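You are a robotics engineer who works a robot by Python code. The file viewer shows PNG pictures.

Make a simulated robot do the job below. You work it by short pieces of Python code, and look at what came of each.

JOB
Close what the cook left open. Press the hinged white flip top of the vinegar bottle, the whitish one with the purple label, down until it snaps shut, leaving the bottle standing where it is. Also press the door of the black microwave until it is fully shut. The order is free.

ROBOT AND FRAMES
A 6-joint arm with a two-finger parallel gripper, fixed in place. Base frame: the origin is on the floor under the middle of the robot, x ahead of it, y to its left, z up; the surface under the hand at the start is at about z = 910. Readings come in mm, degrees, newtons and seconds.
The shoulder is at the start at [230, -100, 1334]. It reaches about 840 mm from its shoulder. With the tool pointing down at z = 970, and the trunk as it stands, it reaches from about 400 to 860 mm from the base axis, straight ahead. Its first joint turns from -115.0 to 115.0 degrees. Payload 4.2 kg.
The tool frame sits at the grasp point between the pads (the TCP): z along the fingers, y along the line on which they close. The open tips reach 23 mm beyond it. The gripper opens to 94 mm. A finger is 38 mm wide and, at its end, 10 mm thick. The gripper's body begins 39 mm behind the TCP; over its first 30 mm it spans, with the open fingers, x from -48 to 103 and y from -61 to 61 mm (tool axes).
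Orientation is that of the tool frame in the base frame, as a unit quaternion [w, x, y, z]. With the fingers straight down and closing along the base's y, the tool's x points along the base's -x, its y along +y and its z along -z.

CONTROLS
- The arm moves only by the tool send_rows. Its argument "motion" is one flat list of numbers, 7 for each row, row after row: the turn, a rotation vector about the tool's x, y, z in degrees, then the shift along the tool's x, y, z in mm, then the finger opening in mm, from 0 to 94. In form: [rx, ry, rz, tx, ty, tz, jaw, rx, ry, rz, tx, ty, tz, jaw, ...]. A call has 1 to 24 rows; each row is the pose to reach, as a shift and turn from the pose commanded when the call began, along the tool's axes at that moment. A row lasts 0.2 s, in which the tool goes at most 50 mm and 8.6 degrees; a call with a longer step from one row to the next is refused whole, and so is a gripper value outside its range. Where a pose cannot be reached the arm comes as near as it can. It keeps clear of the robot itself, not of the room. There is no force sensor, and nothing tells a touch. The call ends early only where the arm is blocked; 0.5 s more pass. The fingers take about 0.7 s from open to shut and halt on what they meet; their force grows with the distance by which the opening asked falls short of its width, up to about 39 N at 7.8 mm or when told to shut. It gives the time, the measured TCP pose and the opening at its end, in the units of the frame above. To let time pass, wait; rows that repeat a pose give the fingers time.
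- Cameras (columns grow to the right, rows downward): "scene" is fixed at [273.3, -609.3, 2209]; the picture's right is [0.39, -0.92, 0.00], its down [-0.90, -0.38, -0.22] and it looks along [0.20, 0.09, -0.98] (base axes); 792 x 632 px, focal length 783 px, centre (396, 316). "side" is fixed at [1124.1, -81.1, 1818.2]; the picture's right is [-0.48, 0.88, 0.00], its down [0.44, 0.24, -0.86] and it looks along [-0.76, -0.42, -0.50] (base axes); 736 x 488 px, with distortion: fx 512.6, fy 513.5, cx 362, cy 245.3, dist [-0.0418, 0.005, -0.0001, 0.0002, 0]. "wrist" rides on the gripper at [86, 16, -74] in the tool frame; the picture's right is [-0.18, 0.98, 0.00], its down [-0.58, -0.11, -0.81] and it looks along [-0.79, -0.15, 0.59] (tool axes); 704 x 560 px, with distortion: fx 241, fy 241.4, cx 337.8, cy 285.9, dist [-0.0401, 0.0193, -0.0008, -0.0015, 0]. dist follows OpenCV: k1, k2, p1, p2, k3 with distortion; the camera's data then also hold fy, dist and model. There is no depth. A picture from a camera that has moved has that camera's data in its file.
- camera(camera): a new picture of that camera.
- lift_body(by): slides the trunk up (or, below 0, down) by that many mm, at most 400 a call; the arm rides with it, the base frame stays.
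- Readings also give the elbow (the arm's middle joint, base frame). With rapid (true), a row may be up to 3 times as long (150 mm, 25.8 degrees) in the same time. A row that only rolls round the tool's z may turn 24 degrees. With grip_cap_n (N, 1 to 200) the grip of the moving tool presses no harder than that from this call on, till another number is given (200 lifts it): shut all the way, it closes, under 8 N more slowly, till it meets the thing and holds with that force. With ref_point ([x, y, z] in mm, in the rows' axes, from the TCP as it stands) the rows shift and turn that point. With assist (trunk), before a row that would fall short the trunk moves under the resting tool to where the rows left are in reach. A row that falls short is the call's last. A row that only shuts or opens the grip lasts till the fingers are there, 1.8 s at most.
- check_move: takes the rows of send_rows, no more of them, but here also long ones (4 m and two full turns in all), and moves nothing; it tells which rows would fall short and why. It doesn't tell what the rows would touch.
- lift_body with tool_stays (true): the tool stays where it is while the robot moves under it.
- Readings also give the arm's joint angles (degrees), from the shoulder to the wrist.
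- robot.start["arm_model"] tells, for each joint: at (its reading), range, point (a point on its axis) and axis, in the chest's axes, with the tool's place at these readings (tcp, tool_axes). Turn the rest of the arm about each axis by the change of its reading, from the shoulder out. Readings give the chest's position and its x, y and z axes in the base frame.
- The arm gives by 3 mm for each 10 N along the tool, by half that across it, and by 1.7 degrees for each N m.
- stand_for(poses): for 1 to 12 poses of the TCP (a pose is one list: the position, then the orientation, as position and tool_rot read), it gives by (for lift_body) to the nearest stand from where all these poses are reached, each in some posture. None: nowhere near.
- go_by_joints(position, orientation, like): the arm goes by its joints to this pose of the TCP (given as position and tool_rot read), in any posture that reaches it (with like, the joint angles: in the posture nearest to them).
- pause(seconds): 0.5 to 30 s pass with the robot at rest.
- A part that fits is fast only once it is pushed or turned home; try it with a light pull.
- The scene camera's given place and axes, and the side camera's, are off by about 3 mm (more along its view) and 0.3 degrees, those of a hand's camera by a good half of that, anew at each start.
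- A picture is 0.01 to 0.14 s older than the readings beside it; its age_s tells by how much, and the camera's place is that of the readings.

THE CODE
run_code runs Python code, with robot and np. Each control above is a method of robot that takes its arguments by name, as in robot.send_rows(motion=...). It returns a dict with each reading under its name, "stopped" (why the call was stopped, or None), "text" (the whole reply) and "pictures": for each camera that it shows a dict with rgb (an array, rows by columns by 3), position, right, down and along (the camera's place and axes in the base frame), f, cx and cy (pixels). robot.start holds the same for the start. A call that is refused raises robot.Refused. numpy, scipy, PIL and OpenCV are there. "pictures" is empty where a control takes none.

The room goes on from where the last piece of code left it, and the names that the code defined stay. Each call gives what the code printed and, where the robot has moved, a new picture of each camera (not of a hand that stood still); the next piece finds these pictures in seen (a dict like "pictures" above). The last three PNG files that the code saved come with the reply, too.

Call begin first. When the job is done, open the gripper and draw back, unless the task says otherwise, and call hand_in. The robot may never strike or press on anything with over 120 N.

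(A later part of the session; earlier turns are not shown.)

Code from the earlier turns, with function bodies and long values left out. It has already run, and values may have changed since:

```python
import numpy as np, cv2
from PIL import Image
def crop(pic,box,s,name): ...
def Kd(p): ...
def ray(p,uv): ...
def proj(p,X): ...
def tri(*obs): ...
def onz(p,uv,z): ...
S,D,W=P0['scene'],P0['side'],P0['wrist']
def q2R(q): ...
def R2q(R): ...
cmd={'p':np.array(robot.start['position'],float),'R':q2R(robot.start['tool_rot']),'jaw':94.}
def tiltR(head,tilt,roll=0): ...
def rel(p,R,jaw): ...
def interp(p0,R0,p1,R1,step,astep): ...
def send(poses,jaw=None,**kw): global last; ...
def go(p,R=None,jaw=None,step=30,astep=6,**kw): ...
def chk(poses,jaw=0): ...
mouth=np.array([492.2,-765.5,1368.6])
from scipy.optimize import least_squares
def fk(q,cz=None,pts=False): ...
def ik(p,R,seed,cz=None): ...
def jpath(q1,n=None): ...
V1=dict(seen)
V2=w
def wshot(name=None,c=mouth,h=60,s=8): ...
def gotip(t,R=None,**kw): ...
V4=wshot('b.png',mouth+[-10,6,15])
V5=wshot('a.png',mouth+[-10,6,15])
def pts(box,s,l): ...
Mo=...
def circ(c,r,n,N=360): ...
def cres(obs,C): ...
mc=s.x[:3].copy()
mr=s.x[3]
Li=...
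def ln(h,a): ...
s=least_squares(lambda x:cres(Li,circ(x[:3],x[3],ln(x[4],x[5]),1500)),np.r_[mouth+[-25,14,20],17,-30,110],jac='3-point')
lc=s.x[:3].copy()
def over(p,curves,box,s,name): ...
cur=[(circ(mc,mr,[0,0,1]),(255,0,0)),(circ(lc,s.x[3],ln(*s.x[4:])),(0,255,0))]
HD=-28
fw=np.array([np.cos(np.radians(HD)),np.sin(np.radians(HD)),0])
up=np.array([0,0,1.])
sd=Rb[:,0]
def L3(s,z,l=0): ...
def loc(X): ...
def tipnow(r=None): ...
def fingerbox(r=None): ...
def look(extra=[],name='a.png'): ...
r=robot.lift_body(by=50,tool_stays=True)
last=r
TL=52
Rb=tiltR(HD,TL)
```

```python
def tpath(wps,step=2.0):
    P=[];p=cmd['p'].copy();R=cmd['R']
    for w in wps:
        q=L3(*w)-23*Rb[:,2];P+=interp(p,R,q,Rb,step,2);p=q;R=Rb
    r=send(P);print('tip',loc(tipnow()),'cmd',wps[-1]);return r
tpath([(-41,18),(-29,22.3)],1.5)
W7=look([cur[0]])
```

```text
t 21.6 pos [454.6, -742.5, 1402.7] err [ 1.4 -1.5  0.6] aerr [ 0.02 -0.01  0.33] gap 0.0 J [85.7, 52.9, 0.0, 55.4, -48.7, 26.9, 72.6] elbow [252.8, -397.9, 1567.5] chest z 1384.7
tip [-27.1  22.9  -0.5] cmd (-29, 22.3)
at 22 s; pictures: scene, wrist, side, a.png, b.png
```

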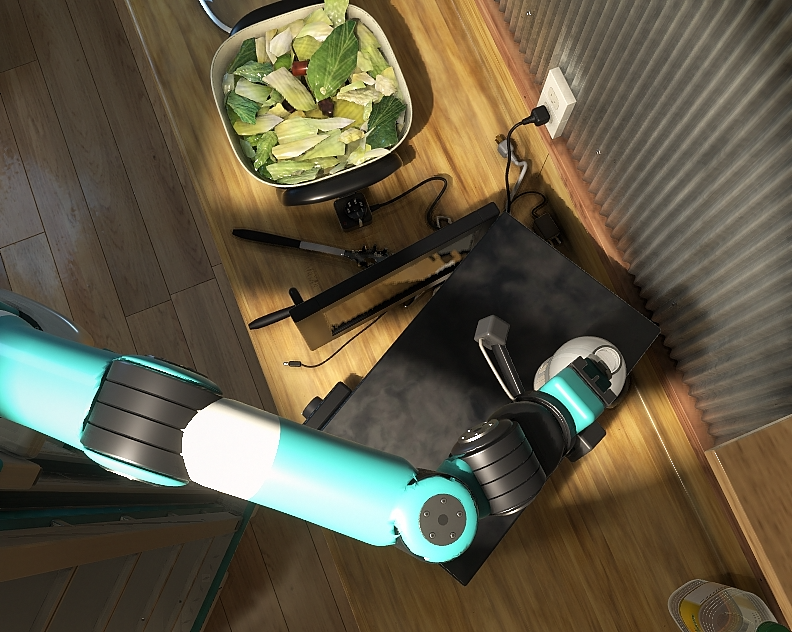

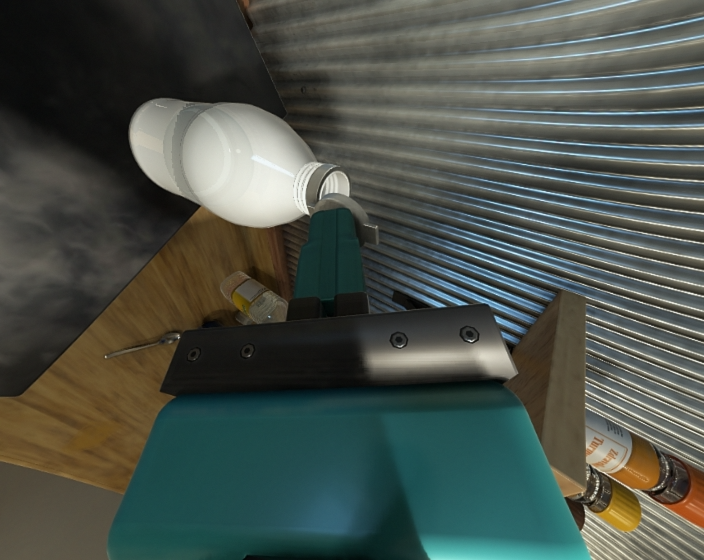

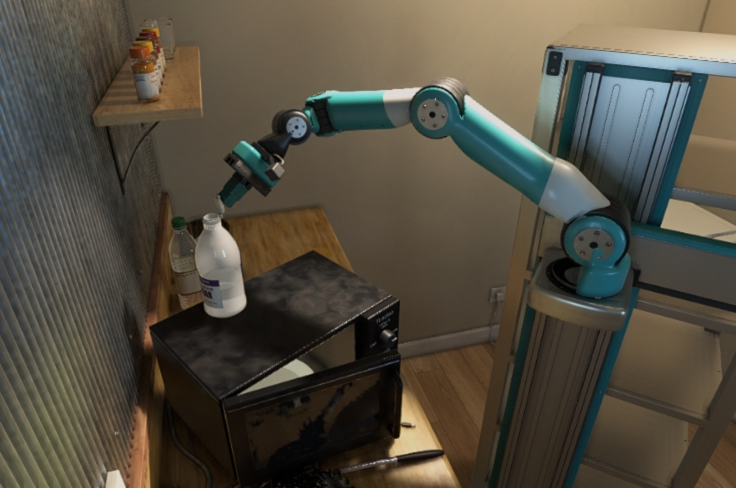

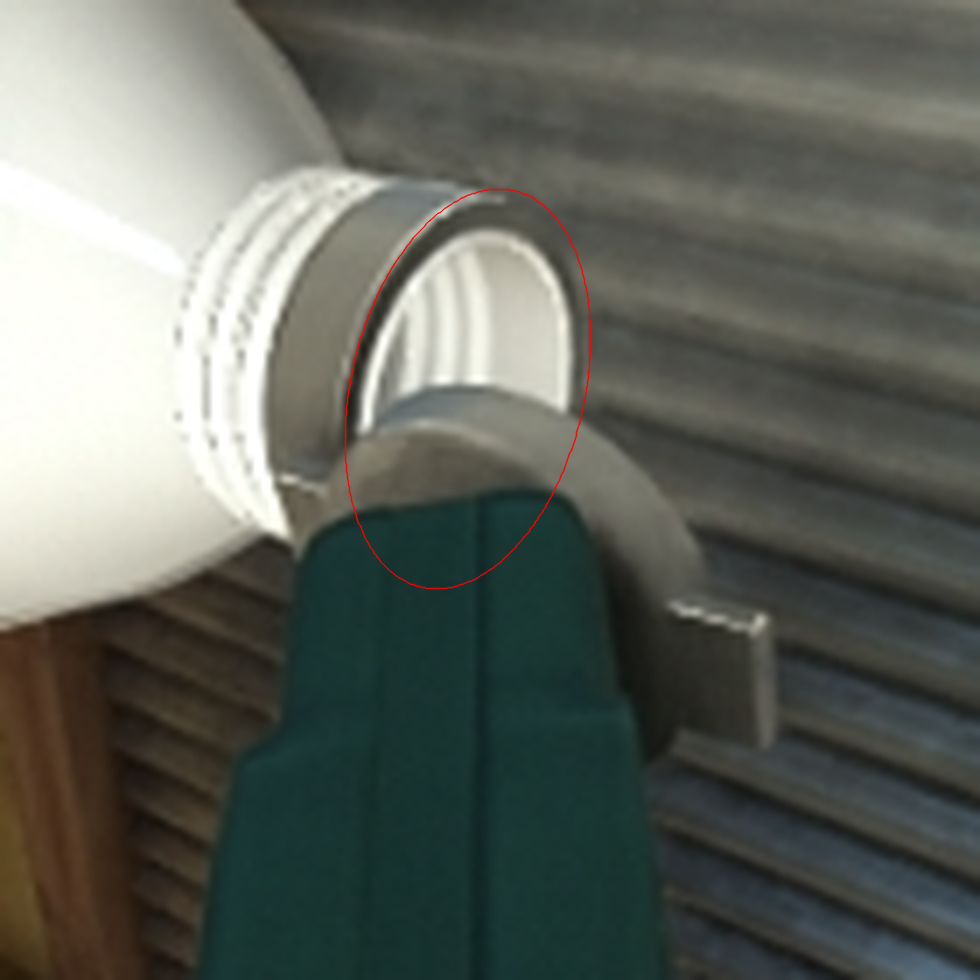

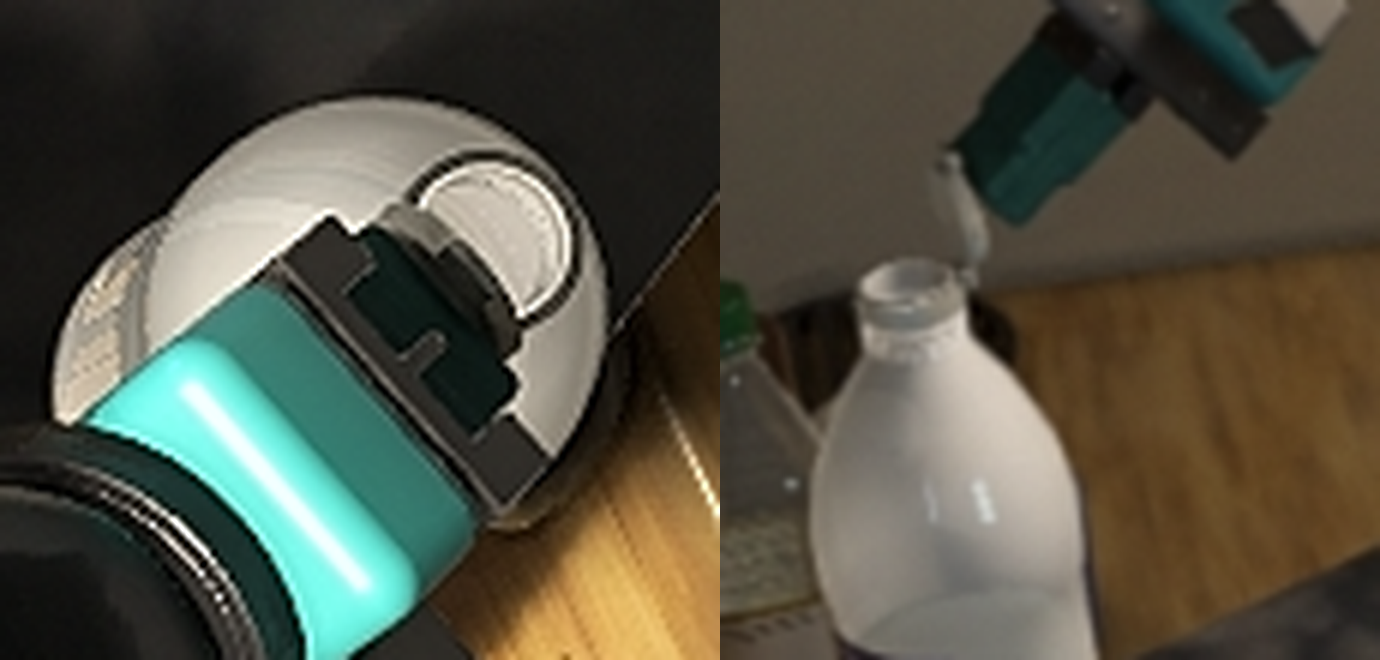

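```python
tpath([(-18.3,24),(-7.7,23),(-0.5,22)],1.5)
W8=look([cur[0]])
```

```text
t 26.2 pos [478.7, -755.1, 1402.7] err [ 0.4 -0.7  0.9] aerr [ 0.01 -0.2   0.26] gap 0.0 J [83.6, 57.6, 0.0, 45.6, -48.9, 29.8, 77.5] elbow [265.6, -412.8, 1540.2] chest z 1384.7
tip [ 0.2 23.  -0.3] cmd (-0.5, 22)
at 26 s; pictures: scene, wrist, side, a.png, b.png
```

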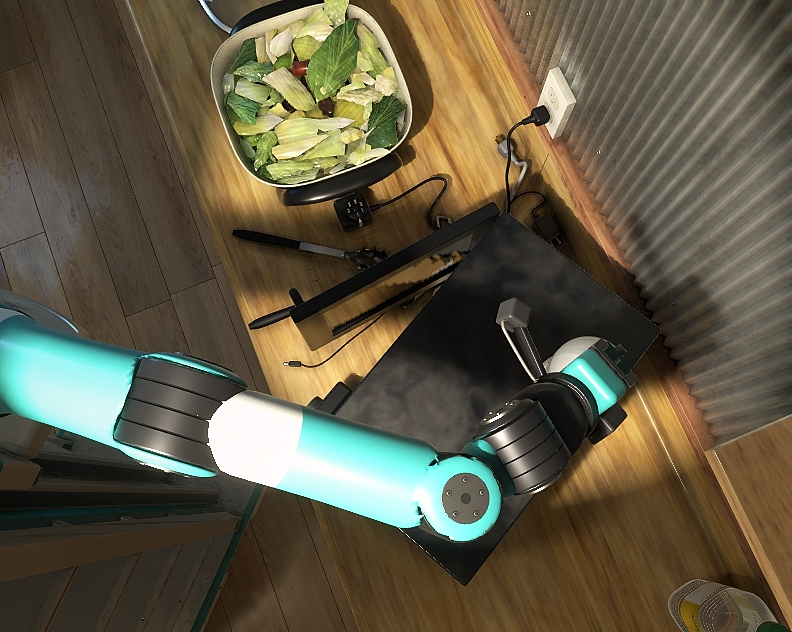

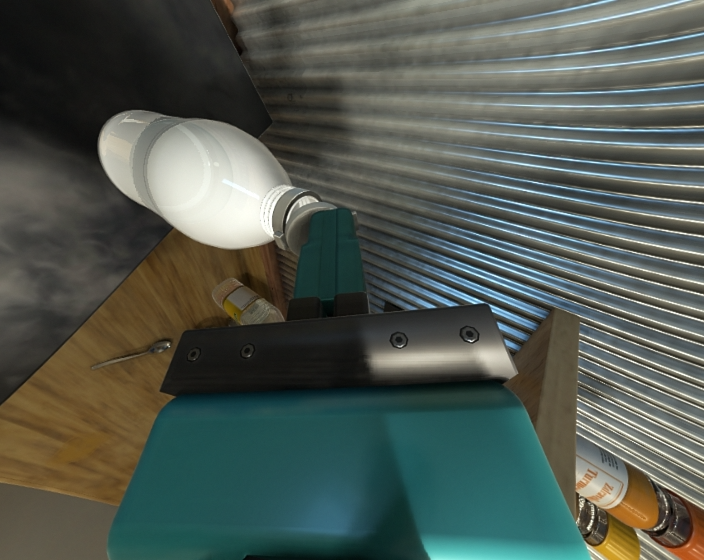

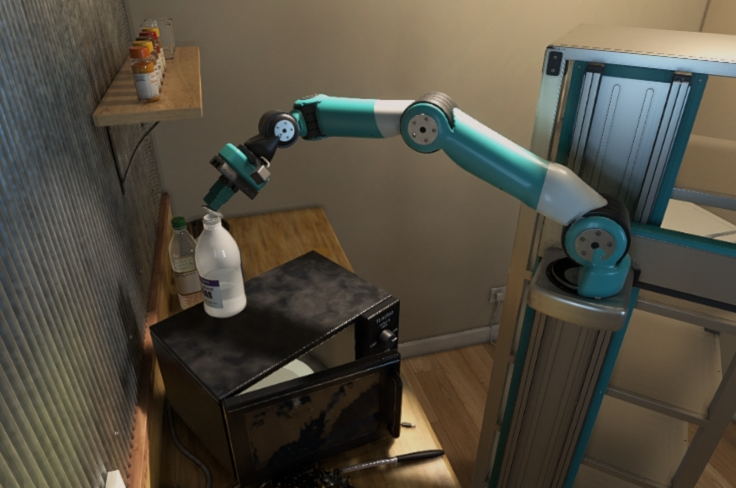

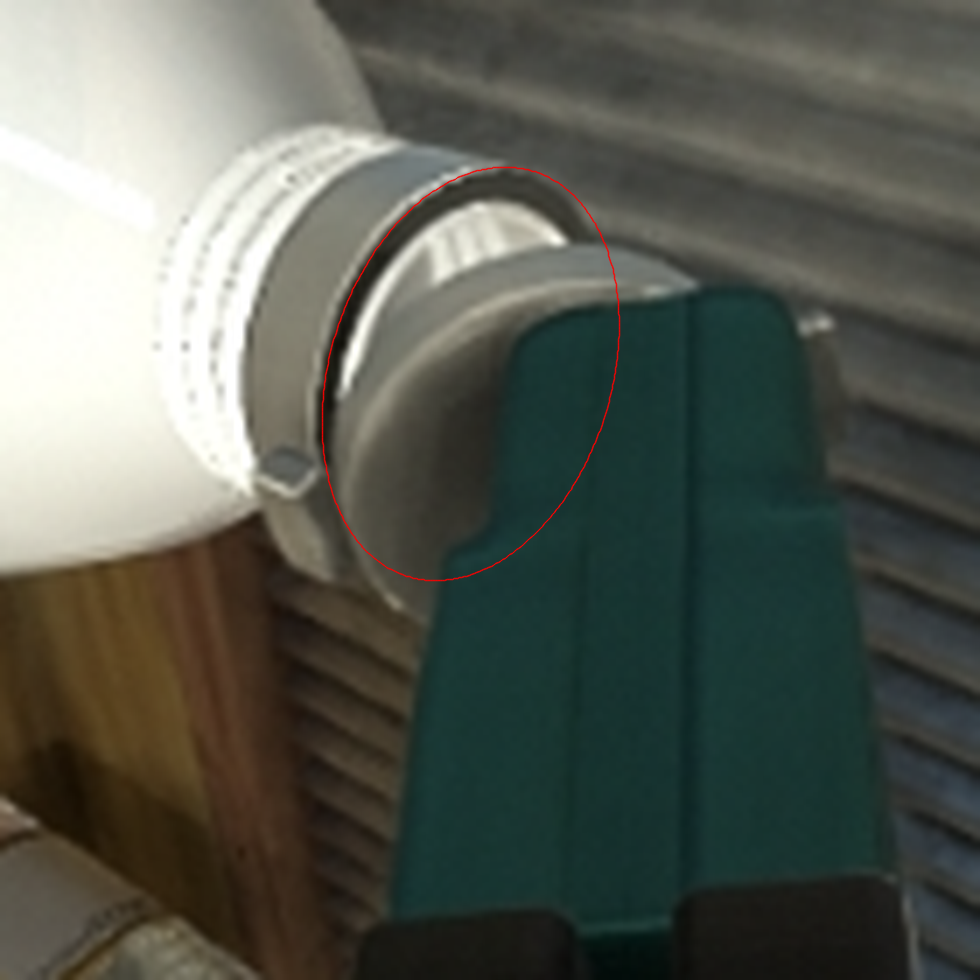

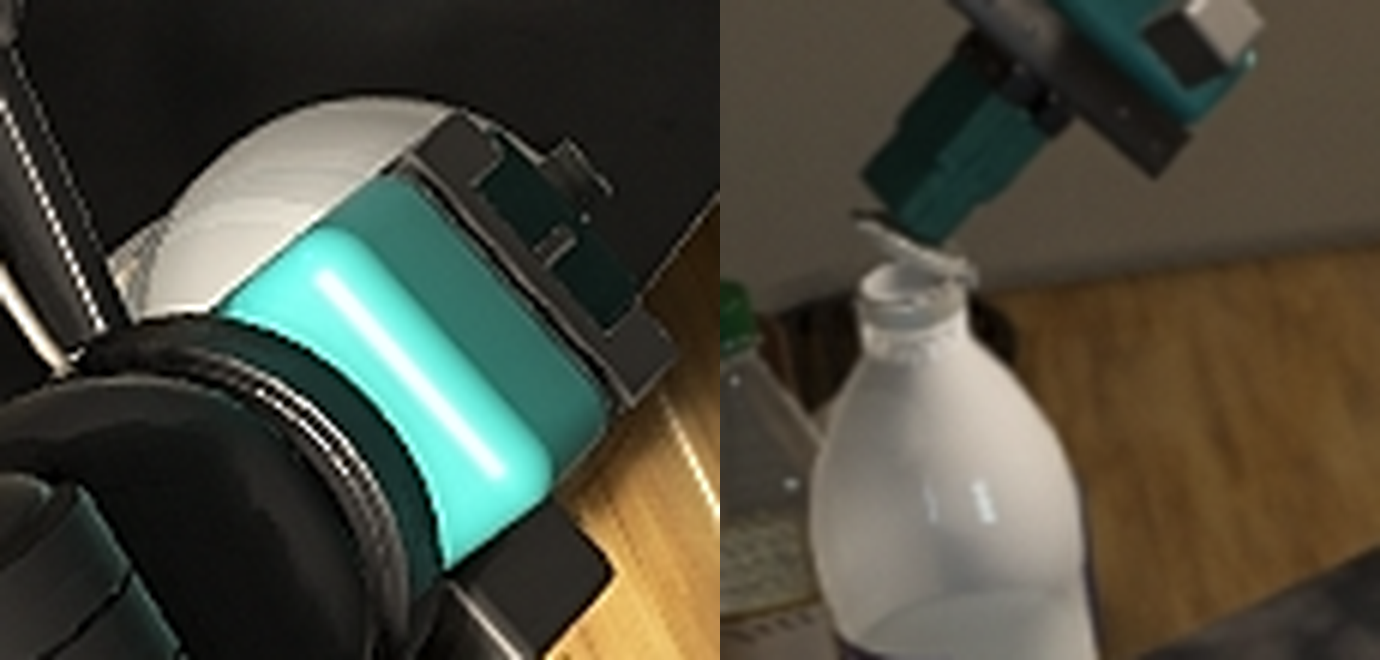

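```python
tpath([(7,19),(11,15.5),(12.5,12)],1.0)
W9=look([cur[0]])
```

```text
t 30.2 pos [489.1, -759.4, 1394.3] err [-0.7  1.1  2.5] aerr [ 0.01 -0.2   0.26] gap 0.0 J [82.5, 60.1, 0.0, 42.2, -48.4, 30.2, 78.4] elbow [273.4, -421.4, 1530.3] chest z 1384.7
tip [11.4 14.6  0.7] cmd (12.5, 12)
at 30 s; pictures: scene, wrist, side, a.png, b.png
```

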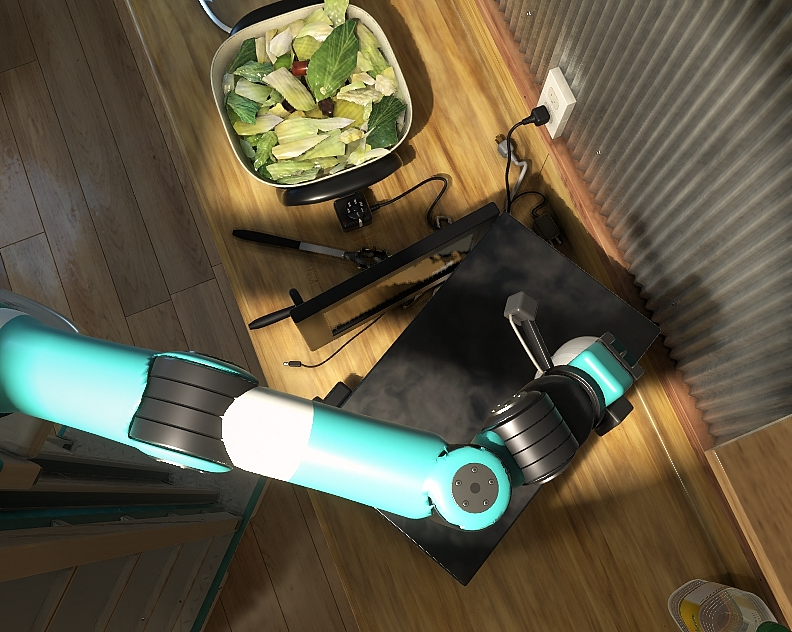

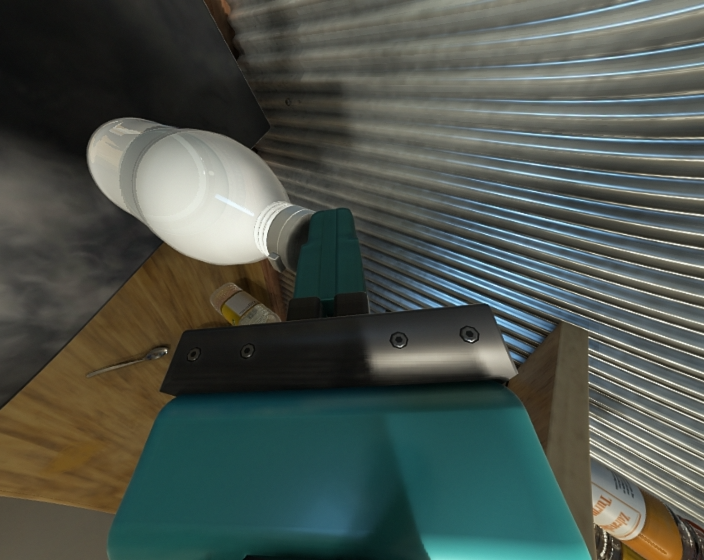

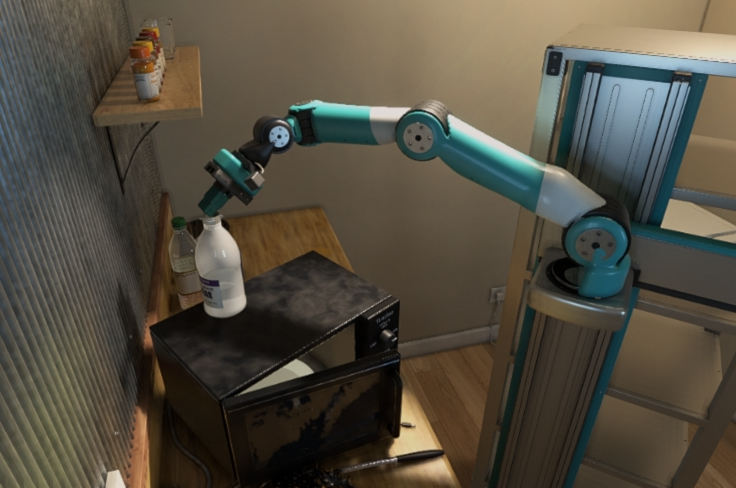

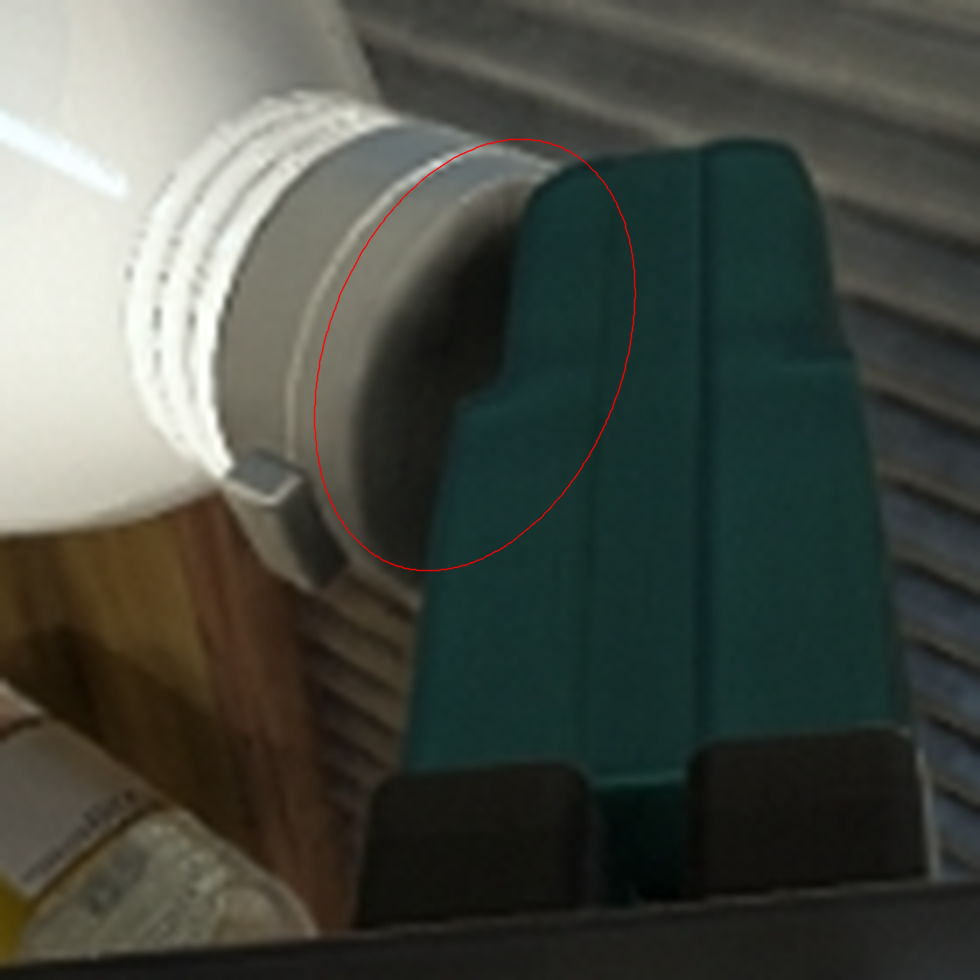

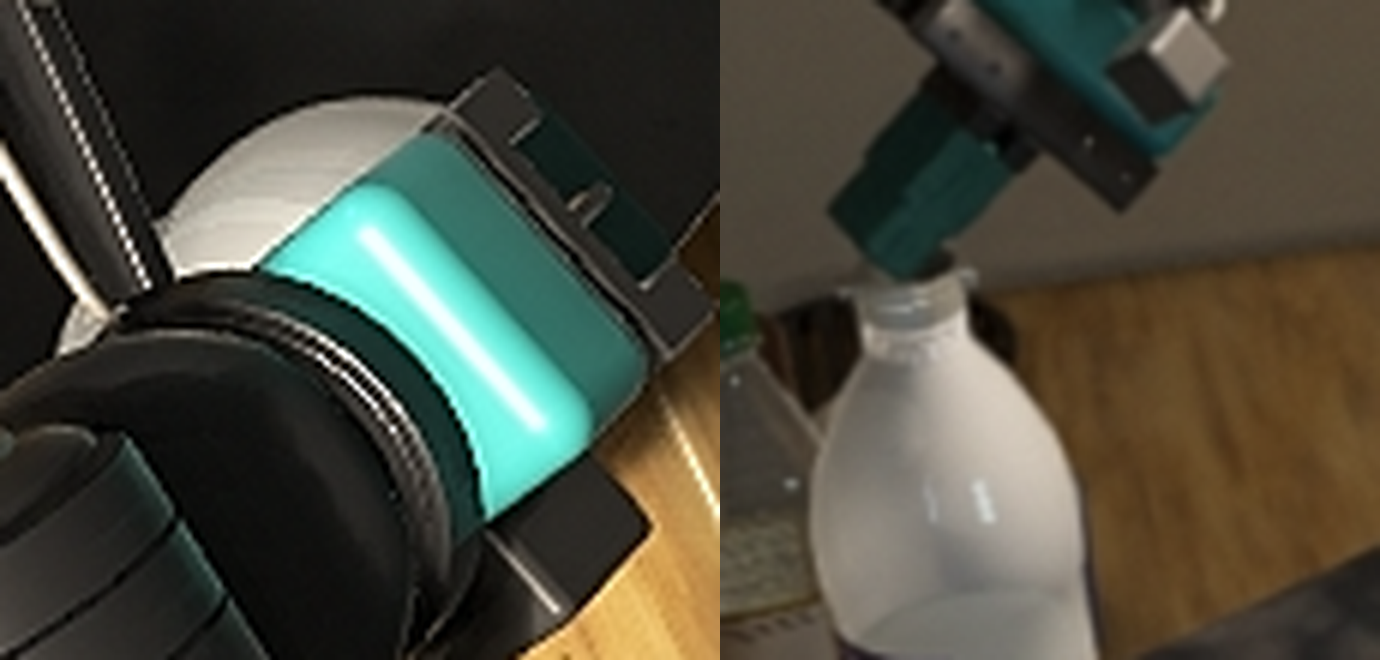

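```python
def strip(ws,box=(245,185,345,285),s=6,name='a.png'):
    Image.fromarray(np.hstack([over(w,[],box,s,None) for w in ws])).save(name)
ws=[W9[0]];ds=[W9[1]]
for w_ in [(13.1,10),(13.7,8)]:
    tpath([w_],0.7)
    ws.append(robot.camera(camera='wrist')['pictures']['wrist']);ds.append(robot.camera(camera='side')['pictures']['side'])
strip(ws);strip(ds,(190,195,240,245),12,'b.png')
```

```text
t 30.9 pos [490.4, -760.8, 1393.3] err [ 0.  -0.   3.5] aerr [-0.03 -0.23  0.53] gap 0.0 J [82.4, 60.5, 0.0, 41.5, -48.4, 30.3, 78.6] elbow [271.1, -420.0, 1525.8] chest z 1384.8
tip [13.2 13.6  0.2] cmd (13.1, 10)
t 31.6 pos [490.3, -760.8, 1392.9] err [-0.6  0.3  5.1] aerr [-0.14 -0.35  0.47] gap 0.0 J [82.4, 60.5, 0.0, 41.6, -48.4, 30.1, 78.5] elbow [274.1, -420.3, 1525.8] chest z 1384.8
tip [13.1 13.3  0.1] cmd (13.7, 8)
at 32 s; pictures: scene, wrist, side, a.png, b.png
```

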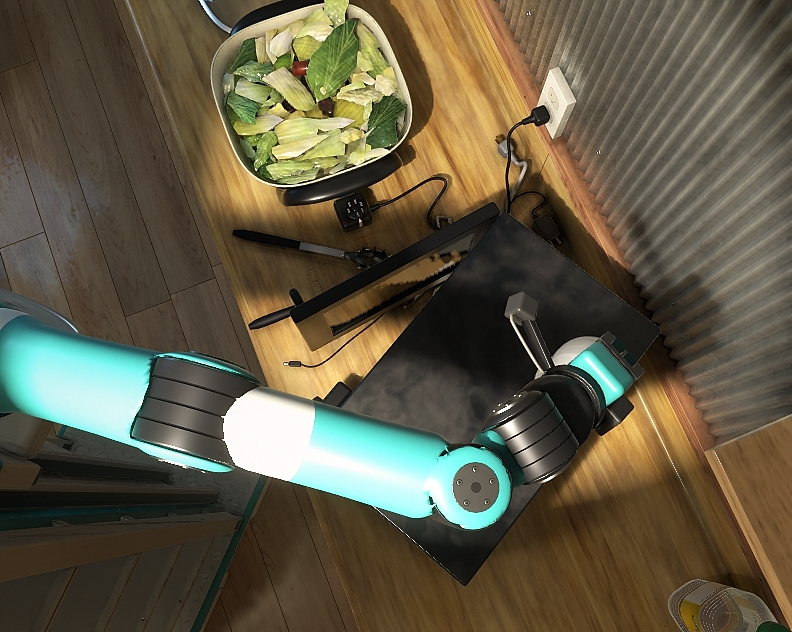

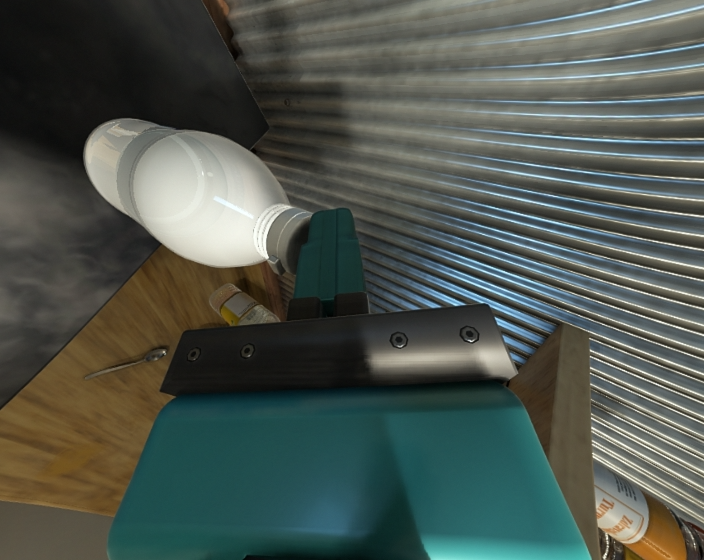

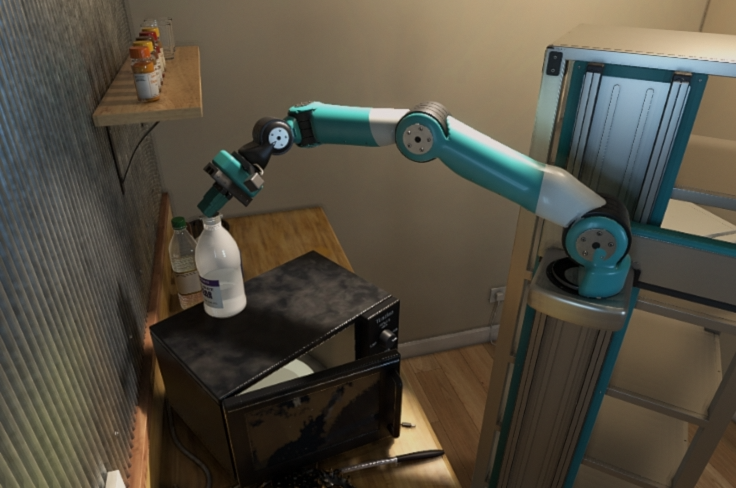

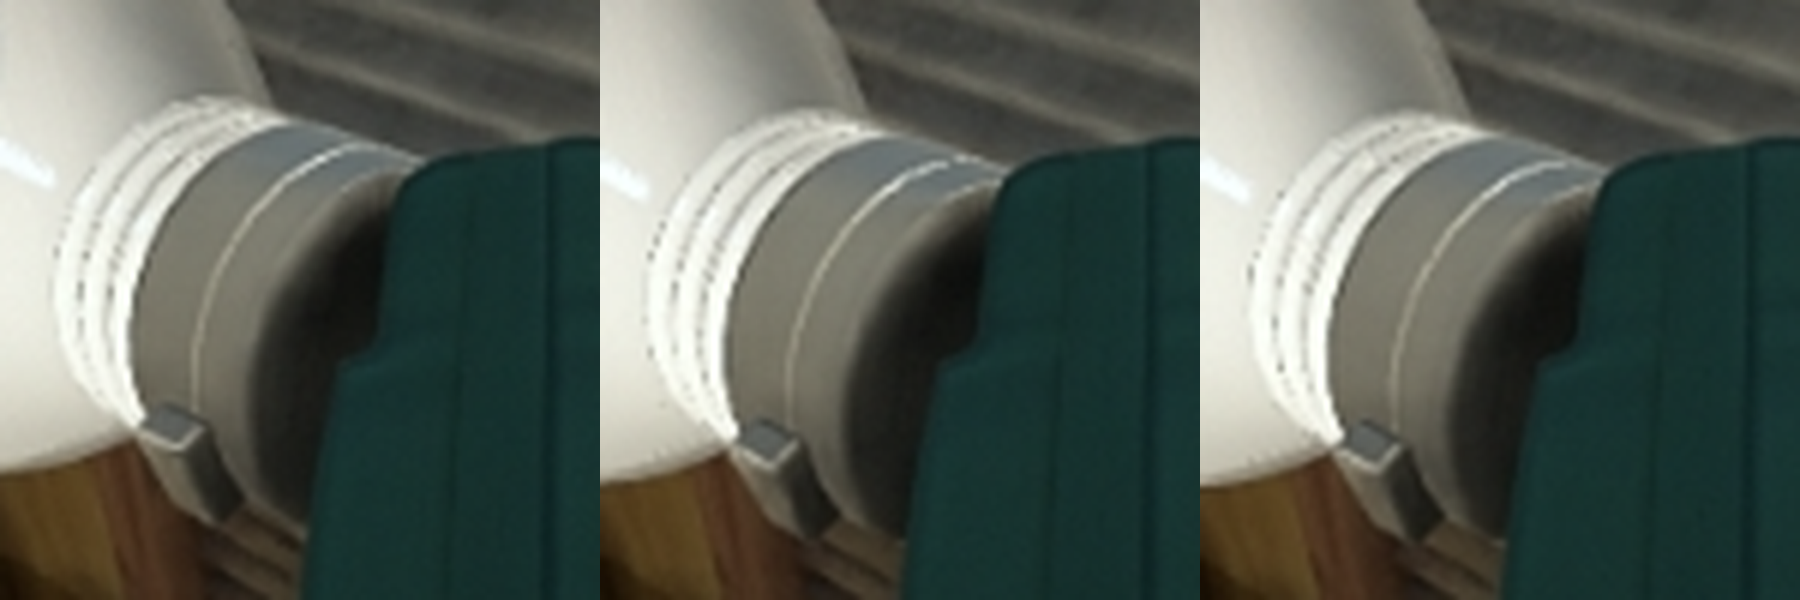

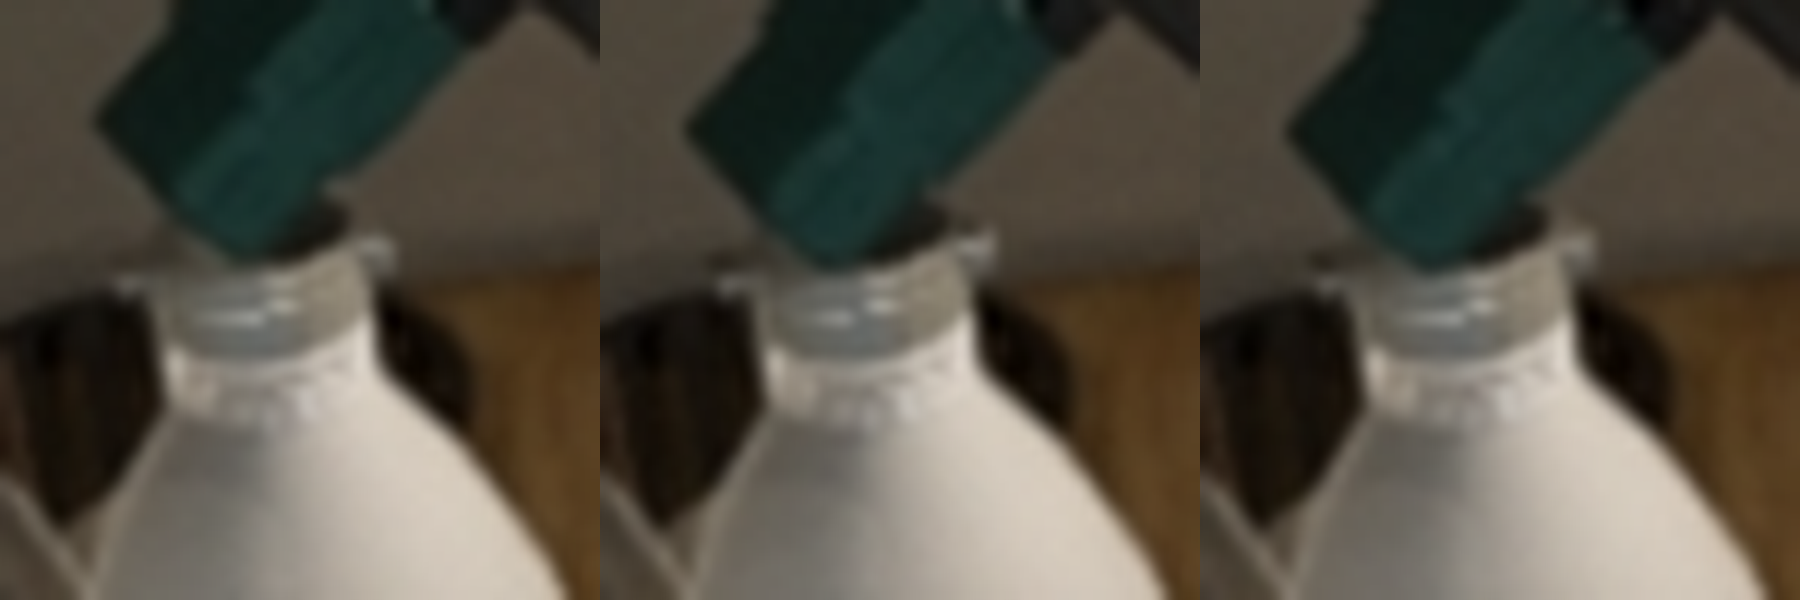

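```python
tpath([(12.3,14),(10,24)],1.5)
tpath([(-15,40)],6)
robot.pause(seconds=1)
W10=look([])
```

```text
t 34.2 pos [487.6, -760.0, 1405.4] err [-0.  -0.7  1.6] aerr [-0.07 -0.07  0.31] gap 0.0 J [82.7, 60.2, 0.0, 39.8, -49.5, 31.8, 80.4] elbow [271.5, -421.7, 1528.4] chest z 1384.7
tip [10.3 25.7 -0.5] cmd (10, 24)
t 35.6 pos [466.0, -746.8, 1420.3] err [0.5 0.8 0.5] aerr [-0.07 -0.07  0.31] gap 0.0 J [84.8, 54.7, 0.0, 48.3, -50.1, 30.2, 77.5] elbow [257.0, -406.3, 1556.9] chest z 1384.7
tip [-14.9  40.6   1. ] cmd (-15, 40)
at 37 s; pictures: scene, wrist, side, a.png, b.png
```

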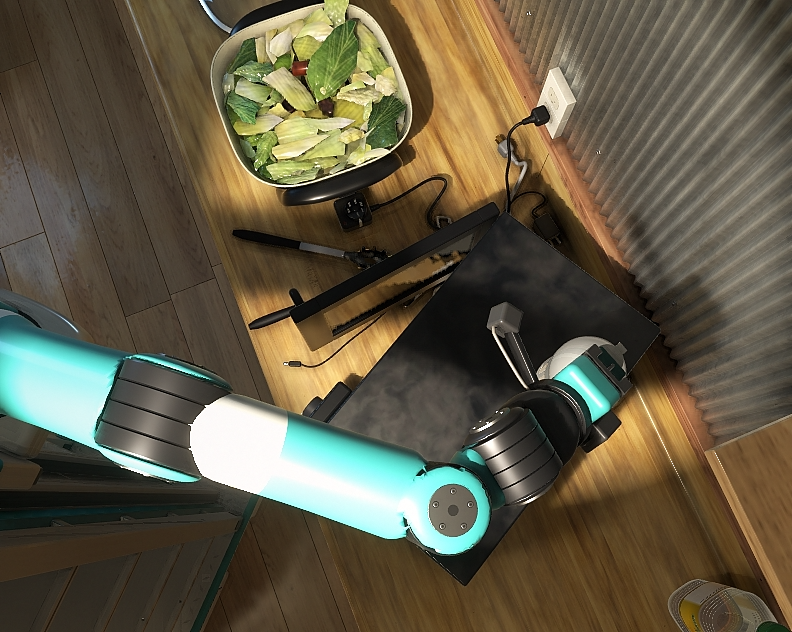

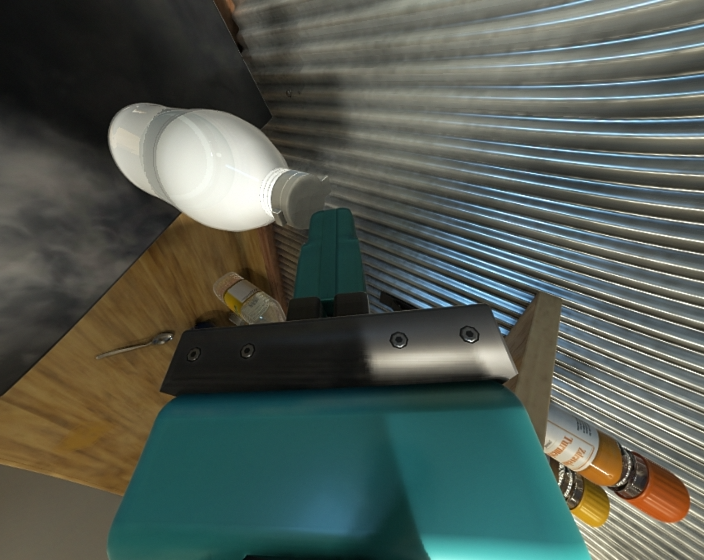

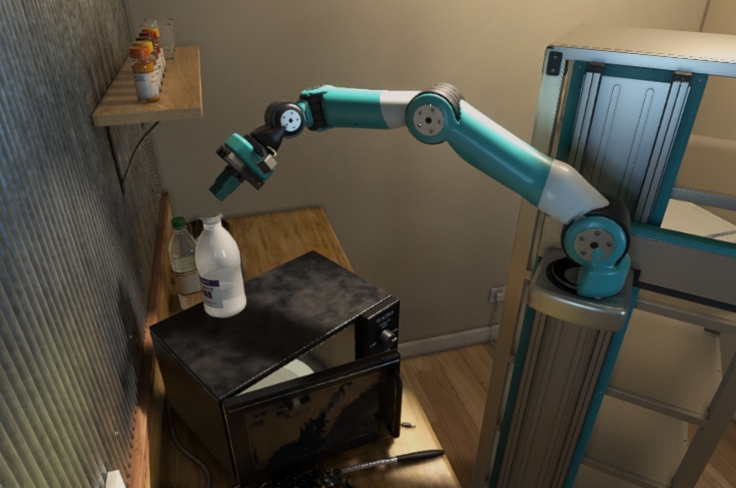

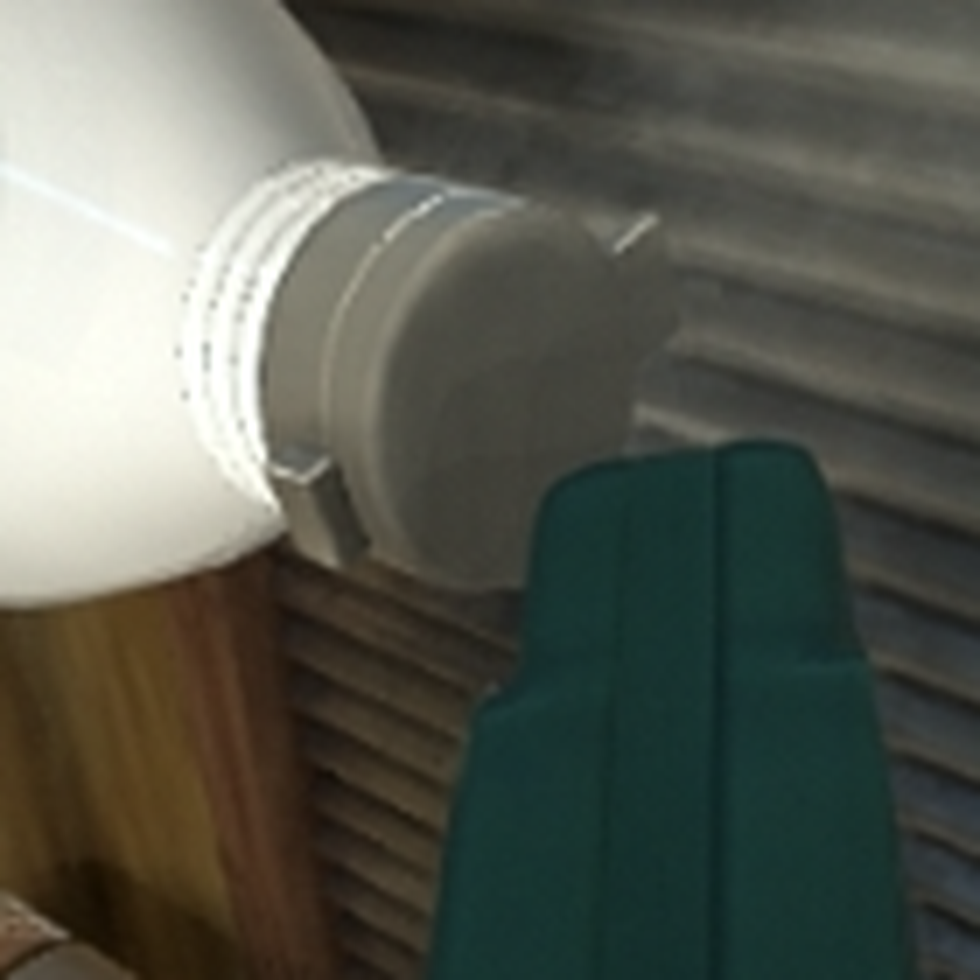

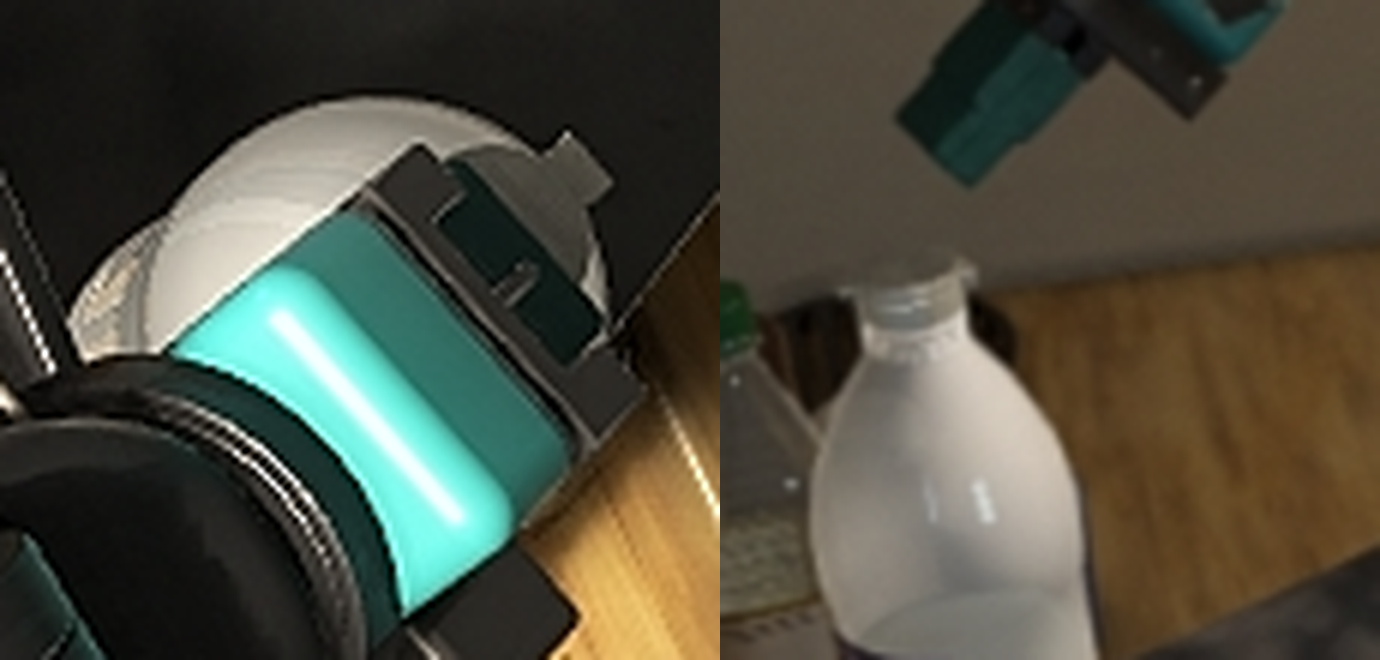

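```python
Rv=tiltR(-72,85)
camv=mc+185*np.array([np.cos(np.radians(66)),np.sin(np.radians(66)),0])+[0,0,8]
pv=camv-Rv@np.array([86,16,-74.])
print(pv,loc(pv+23*Rv[:,2]),np.linalg.norm((pv+23*Rv[:,2]-mc)[:2]))
print(ik(pv,Rv,last['joint angles'],last['chest position'][2]))
pm=np.array([470,-660,1425.])
P=interp(cmd['p'],cmd['R'],pm,tiltR(-45,60),25,4)+interp(pm,tiltR(-45,60),pv+[0,30,0],Rv,20,4)+interp(pv+[0,30,0],Rv,pv,Rv,10,4)
q=last['joint angles']
for p,R in P:
    q,e=ik(p,R,q,last['chest position'][2]);print(p.round(),q,e)
```

```text
[ 510.59227557 -689.50410237 1351.20667679] [ -4.1 -16.4  56.5] 56.68063606492883
(array([ 58.6,  46.2,   0. , 100.2,  20.7, -49.4, 107.2]), 0.0)
[ 466. -730. 1421.] [ 83.6  47.1   0.   64.  -43.2  22.   71.9] 0.0
[ 467. -713. 1422.] [ 82.5  41.9   0.   74.6 -38.9  15.3  69.7] 0.0
[ 468. -695. 1423.] [ 81.3  37.5   0.   83.3 -35.2   9.   69. ] 0.0
[ 469. -678. 1424.] [ 79.9  33.7   0.   90.8 -31.8   3.   69.3] 0.0
[ 470. -660. 1425.] [ 78.2  30.2   0.   97.4 -28.4  -2.7  70.4] 0.0
[ 474. -660. 1418.] [ 76.7  30.4   0.  100.  -25.6  -8.7  71. ] 0.0
[ 478. -660. 1410.] [ 75.1  30.9   0.  102.2 -22.7 -14.8  72.1] 0.0
[ 482. -660. 1403.] [ 73.4  31.6   0.  104.1 -19.5 -20.7  73.7] 0.0
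[ 486. -660. 1395.] [ 71.5  32.5   0.  105.6 -15.9 -26.5  75.9] 0.0
[ 490. -660. 1388.] [ 69.4  33.6   0.  106.8 -11.7 -32.1  79. ] 0.0
[ 494. -660. 1381.] [ 67.1  35.    0.  107.6  -6.7 -37.4  83. ] 0.0
[ 498. -660. 1373.] [ 64.6  36.7   0.  108.1  -0.5 -42.3  88.3] 0.0
[ 502. -660. 1366.] [ 61.8  38.6   0.  108.    7.2 -46.5  95.1] 0.0
[ 507. -660. 1359.] [ 58.8  41.1   0.  107.5  16.5 -49.8 103.6] 0.0
[ 511. -660. 1351.] [ 55.7  44.    0.  106.4  27.1 -52.  113.4] 0.0
[ 511. -670. 1351.] [ 56.7  44.7   0.  104.4  24.8 -51.2 111.2] 0.0
[ 511. -680. 1351.] [ 57.7  45.4   0.  102.3  22.7 -50.3 109.1] 0.0
[ 511. -690. 1351.] [ 58.6  46.2   0.  100.2  20.7 -49.4 107.2] 0.0
at 37 s; pictures: none, as the robot has not moved
```

```python
send(P)
V11=wshot('a.png',mc,35,26//2)
```

```text
t 40.7 pos [510.9, -690.8, 1353.7] err [ 0.3 -1.3  2.5] aerr [-0.23 -0.1   0.15] gap 0.0 J [58.8, 45.9, 0.0, 100.0, 20.1, -49.2, 106.7] elbow [373.8, -337.5, 1601.1] chest z 1384.7
a.png (336, 198, 406, 268)
at 41 s; pictures: scene, wrist, side, a.png
```

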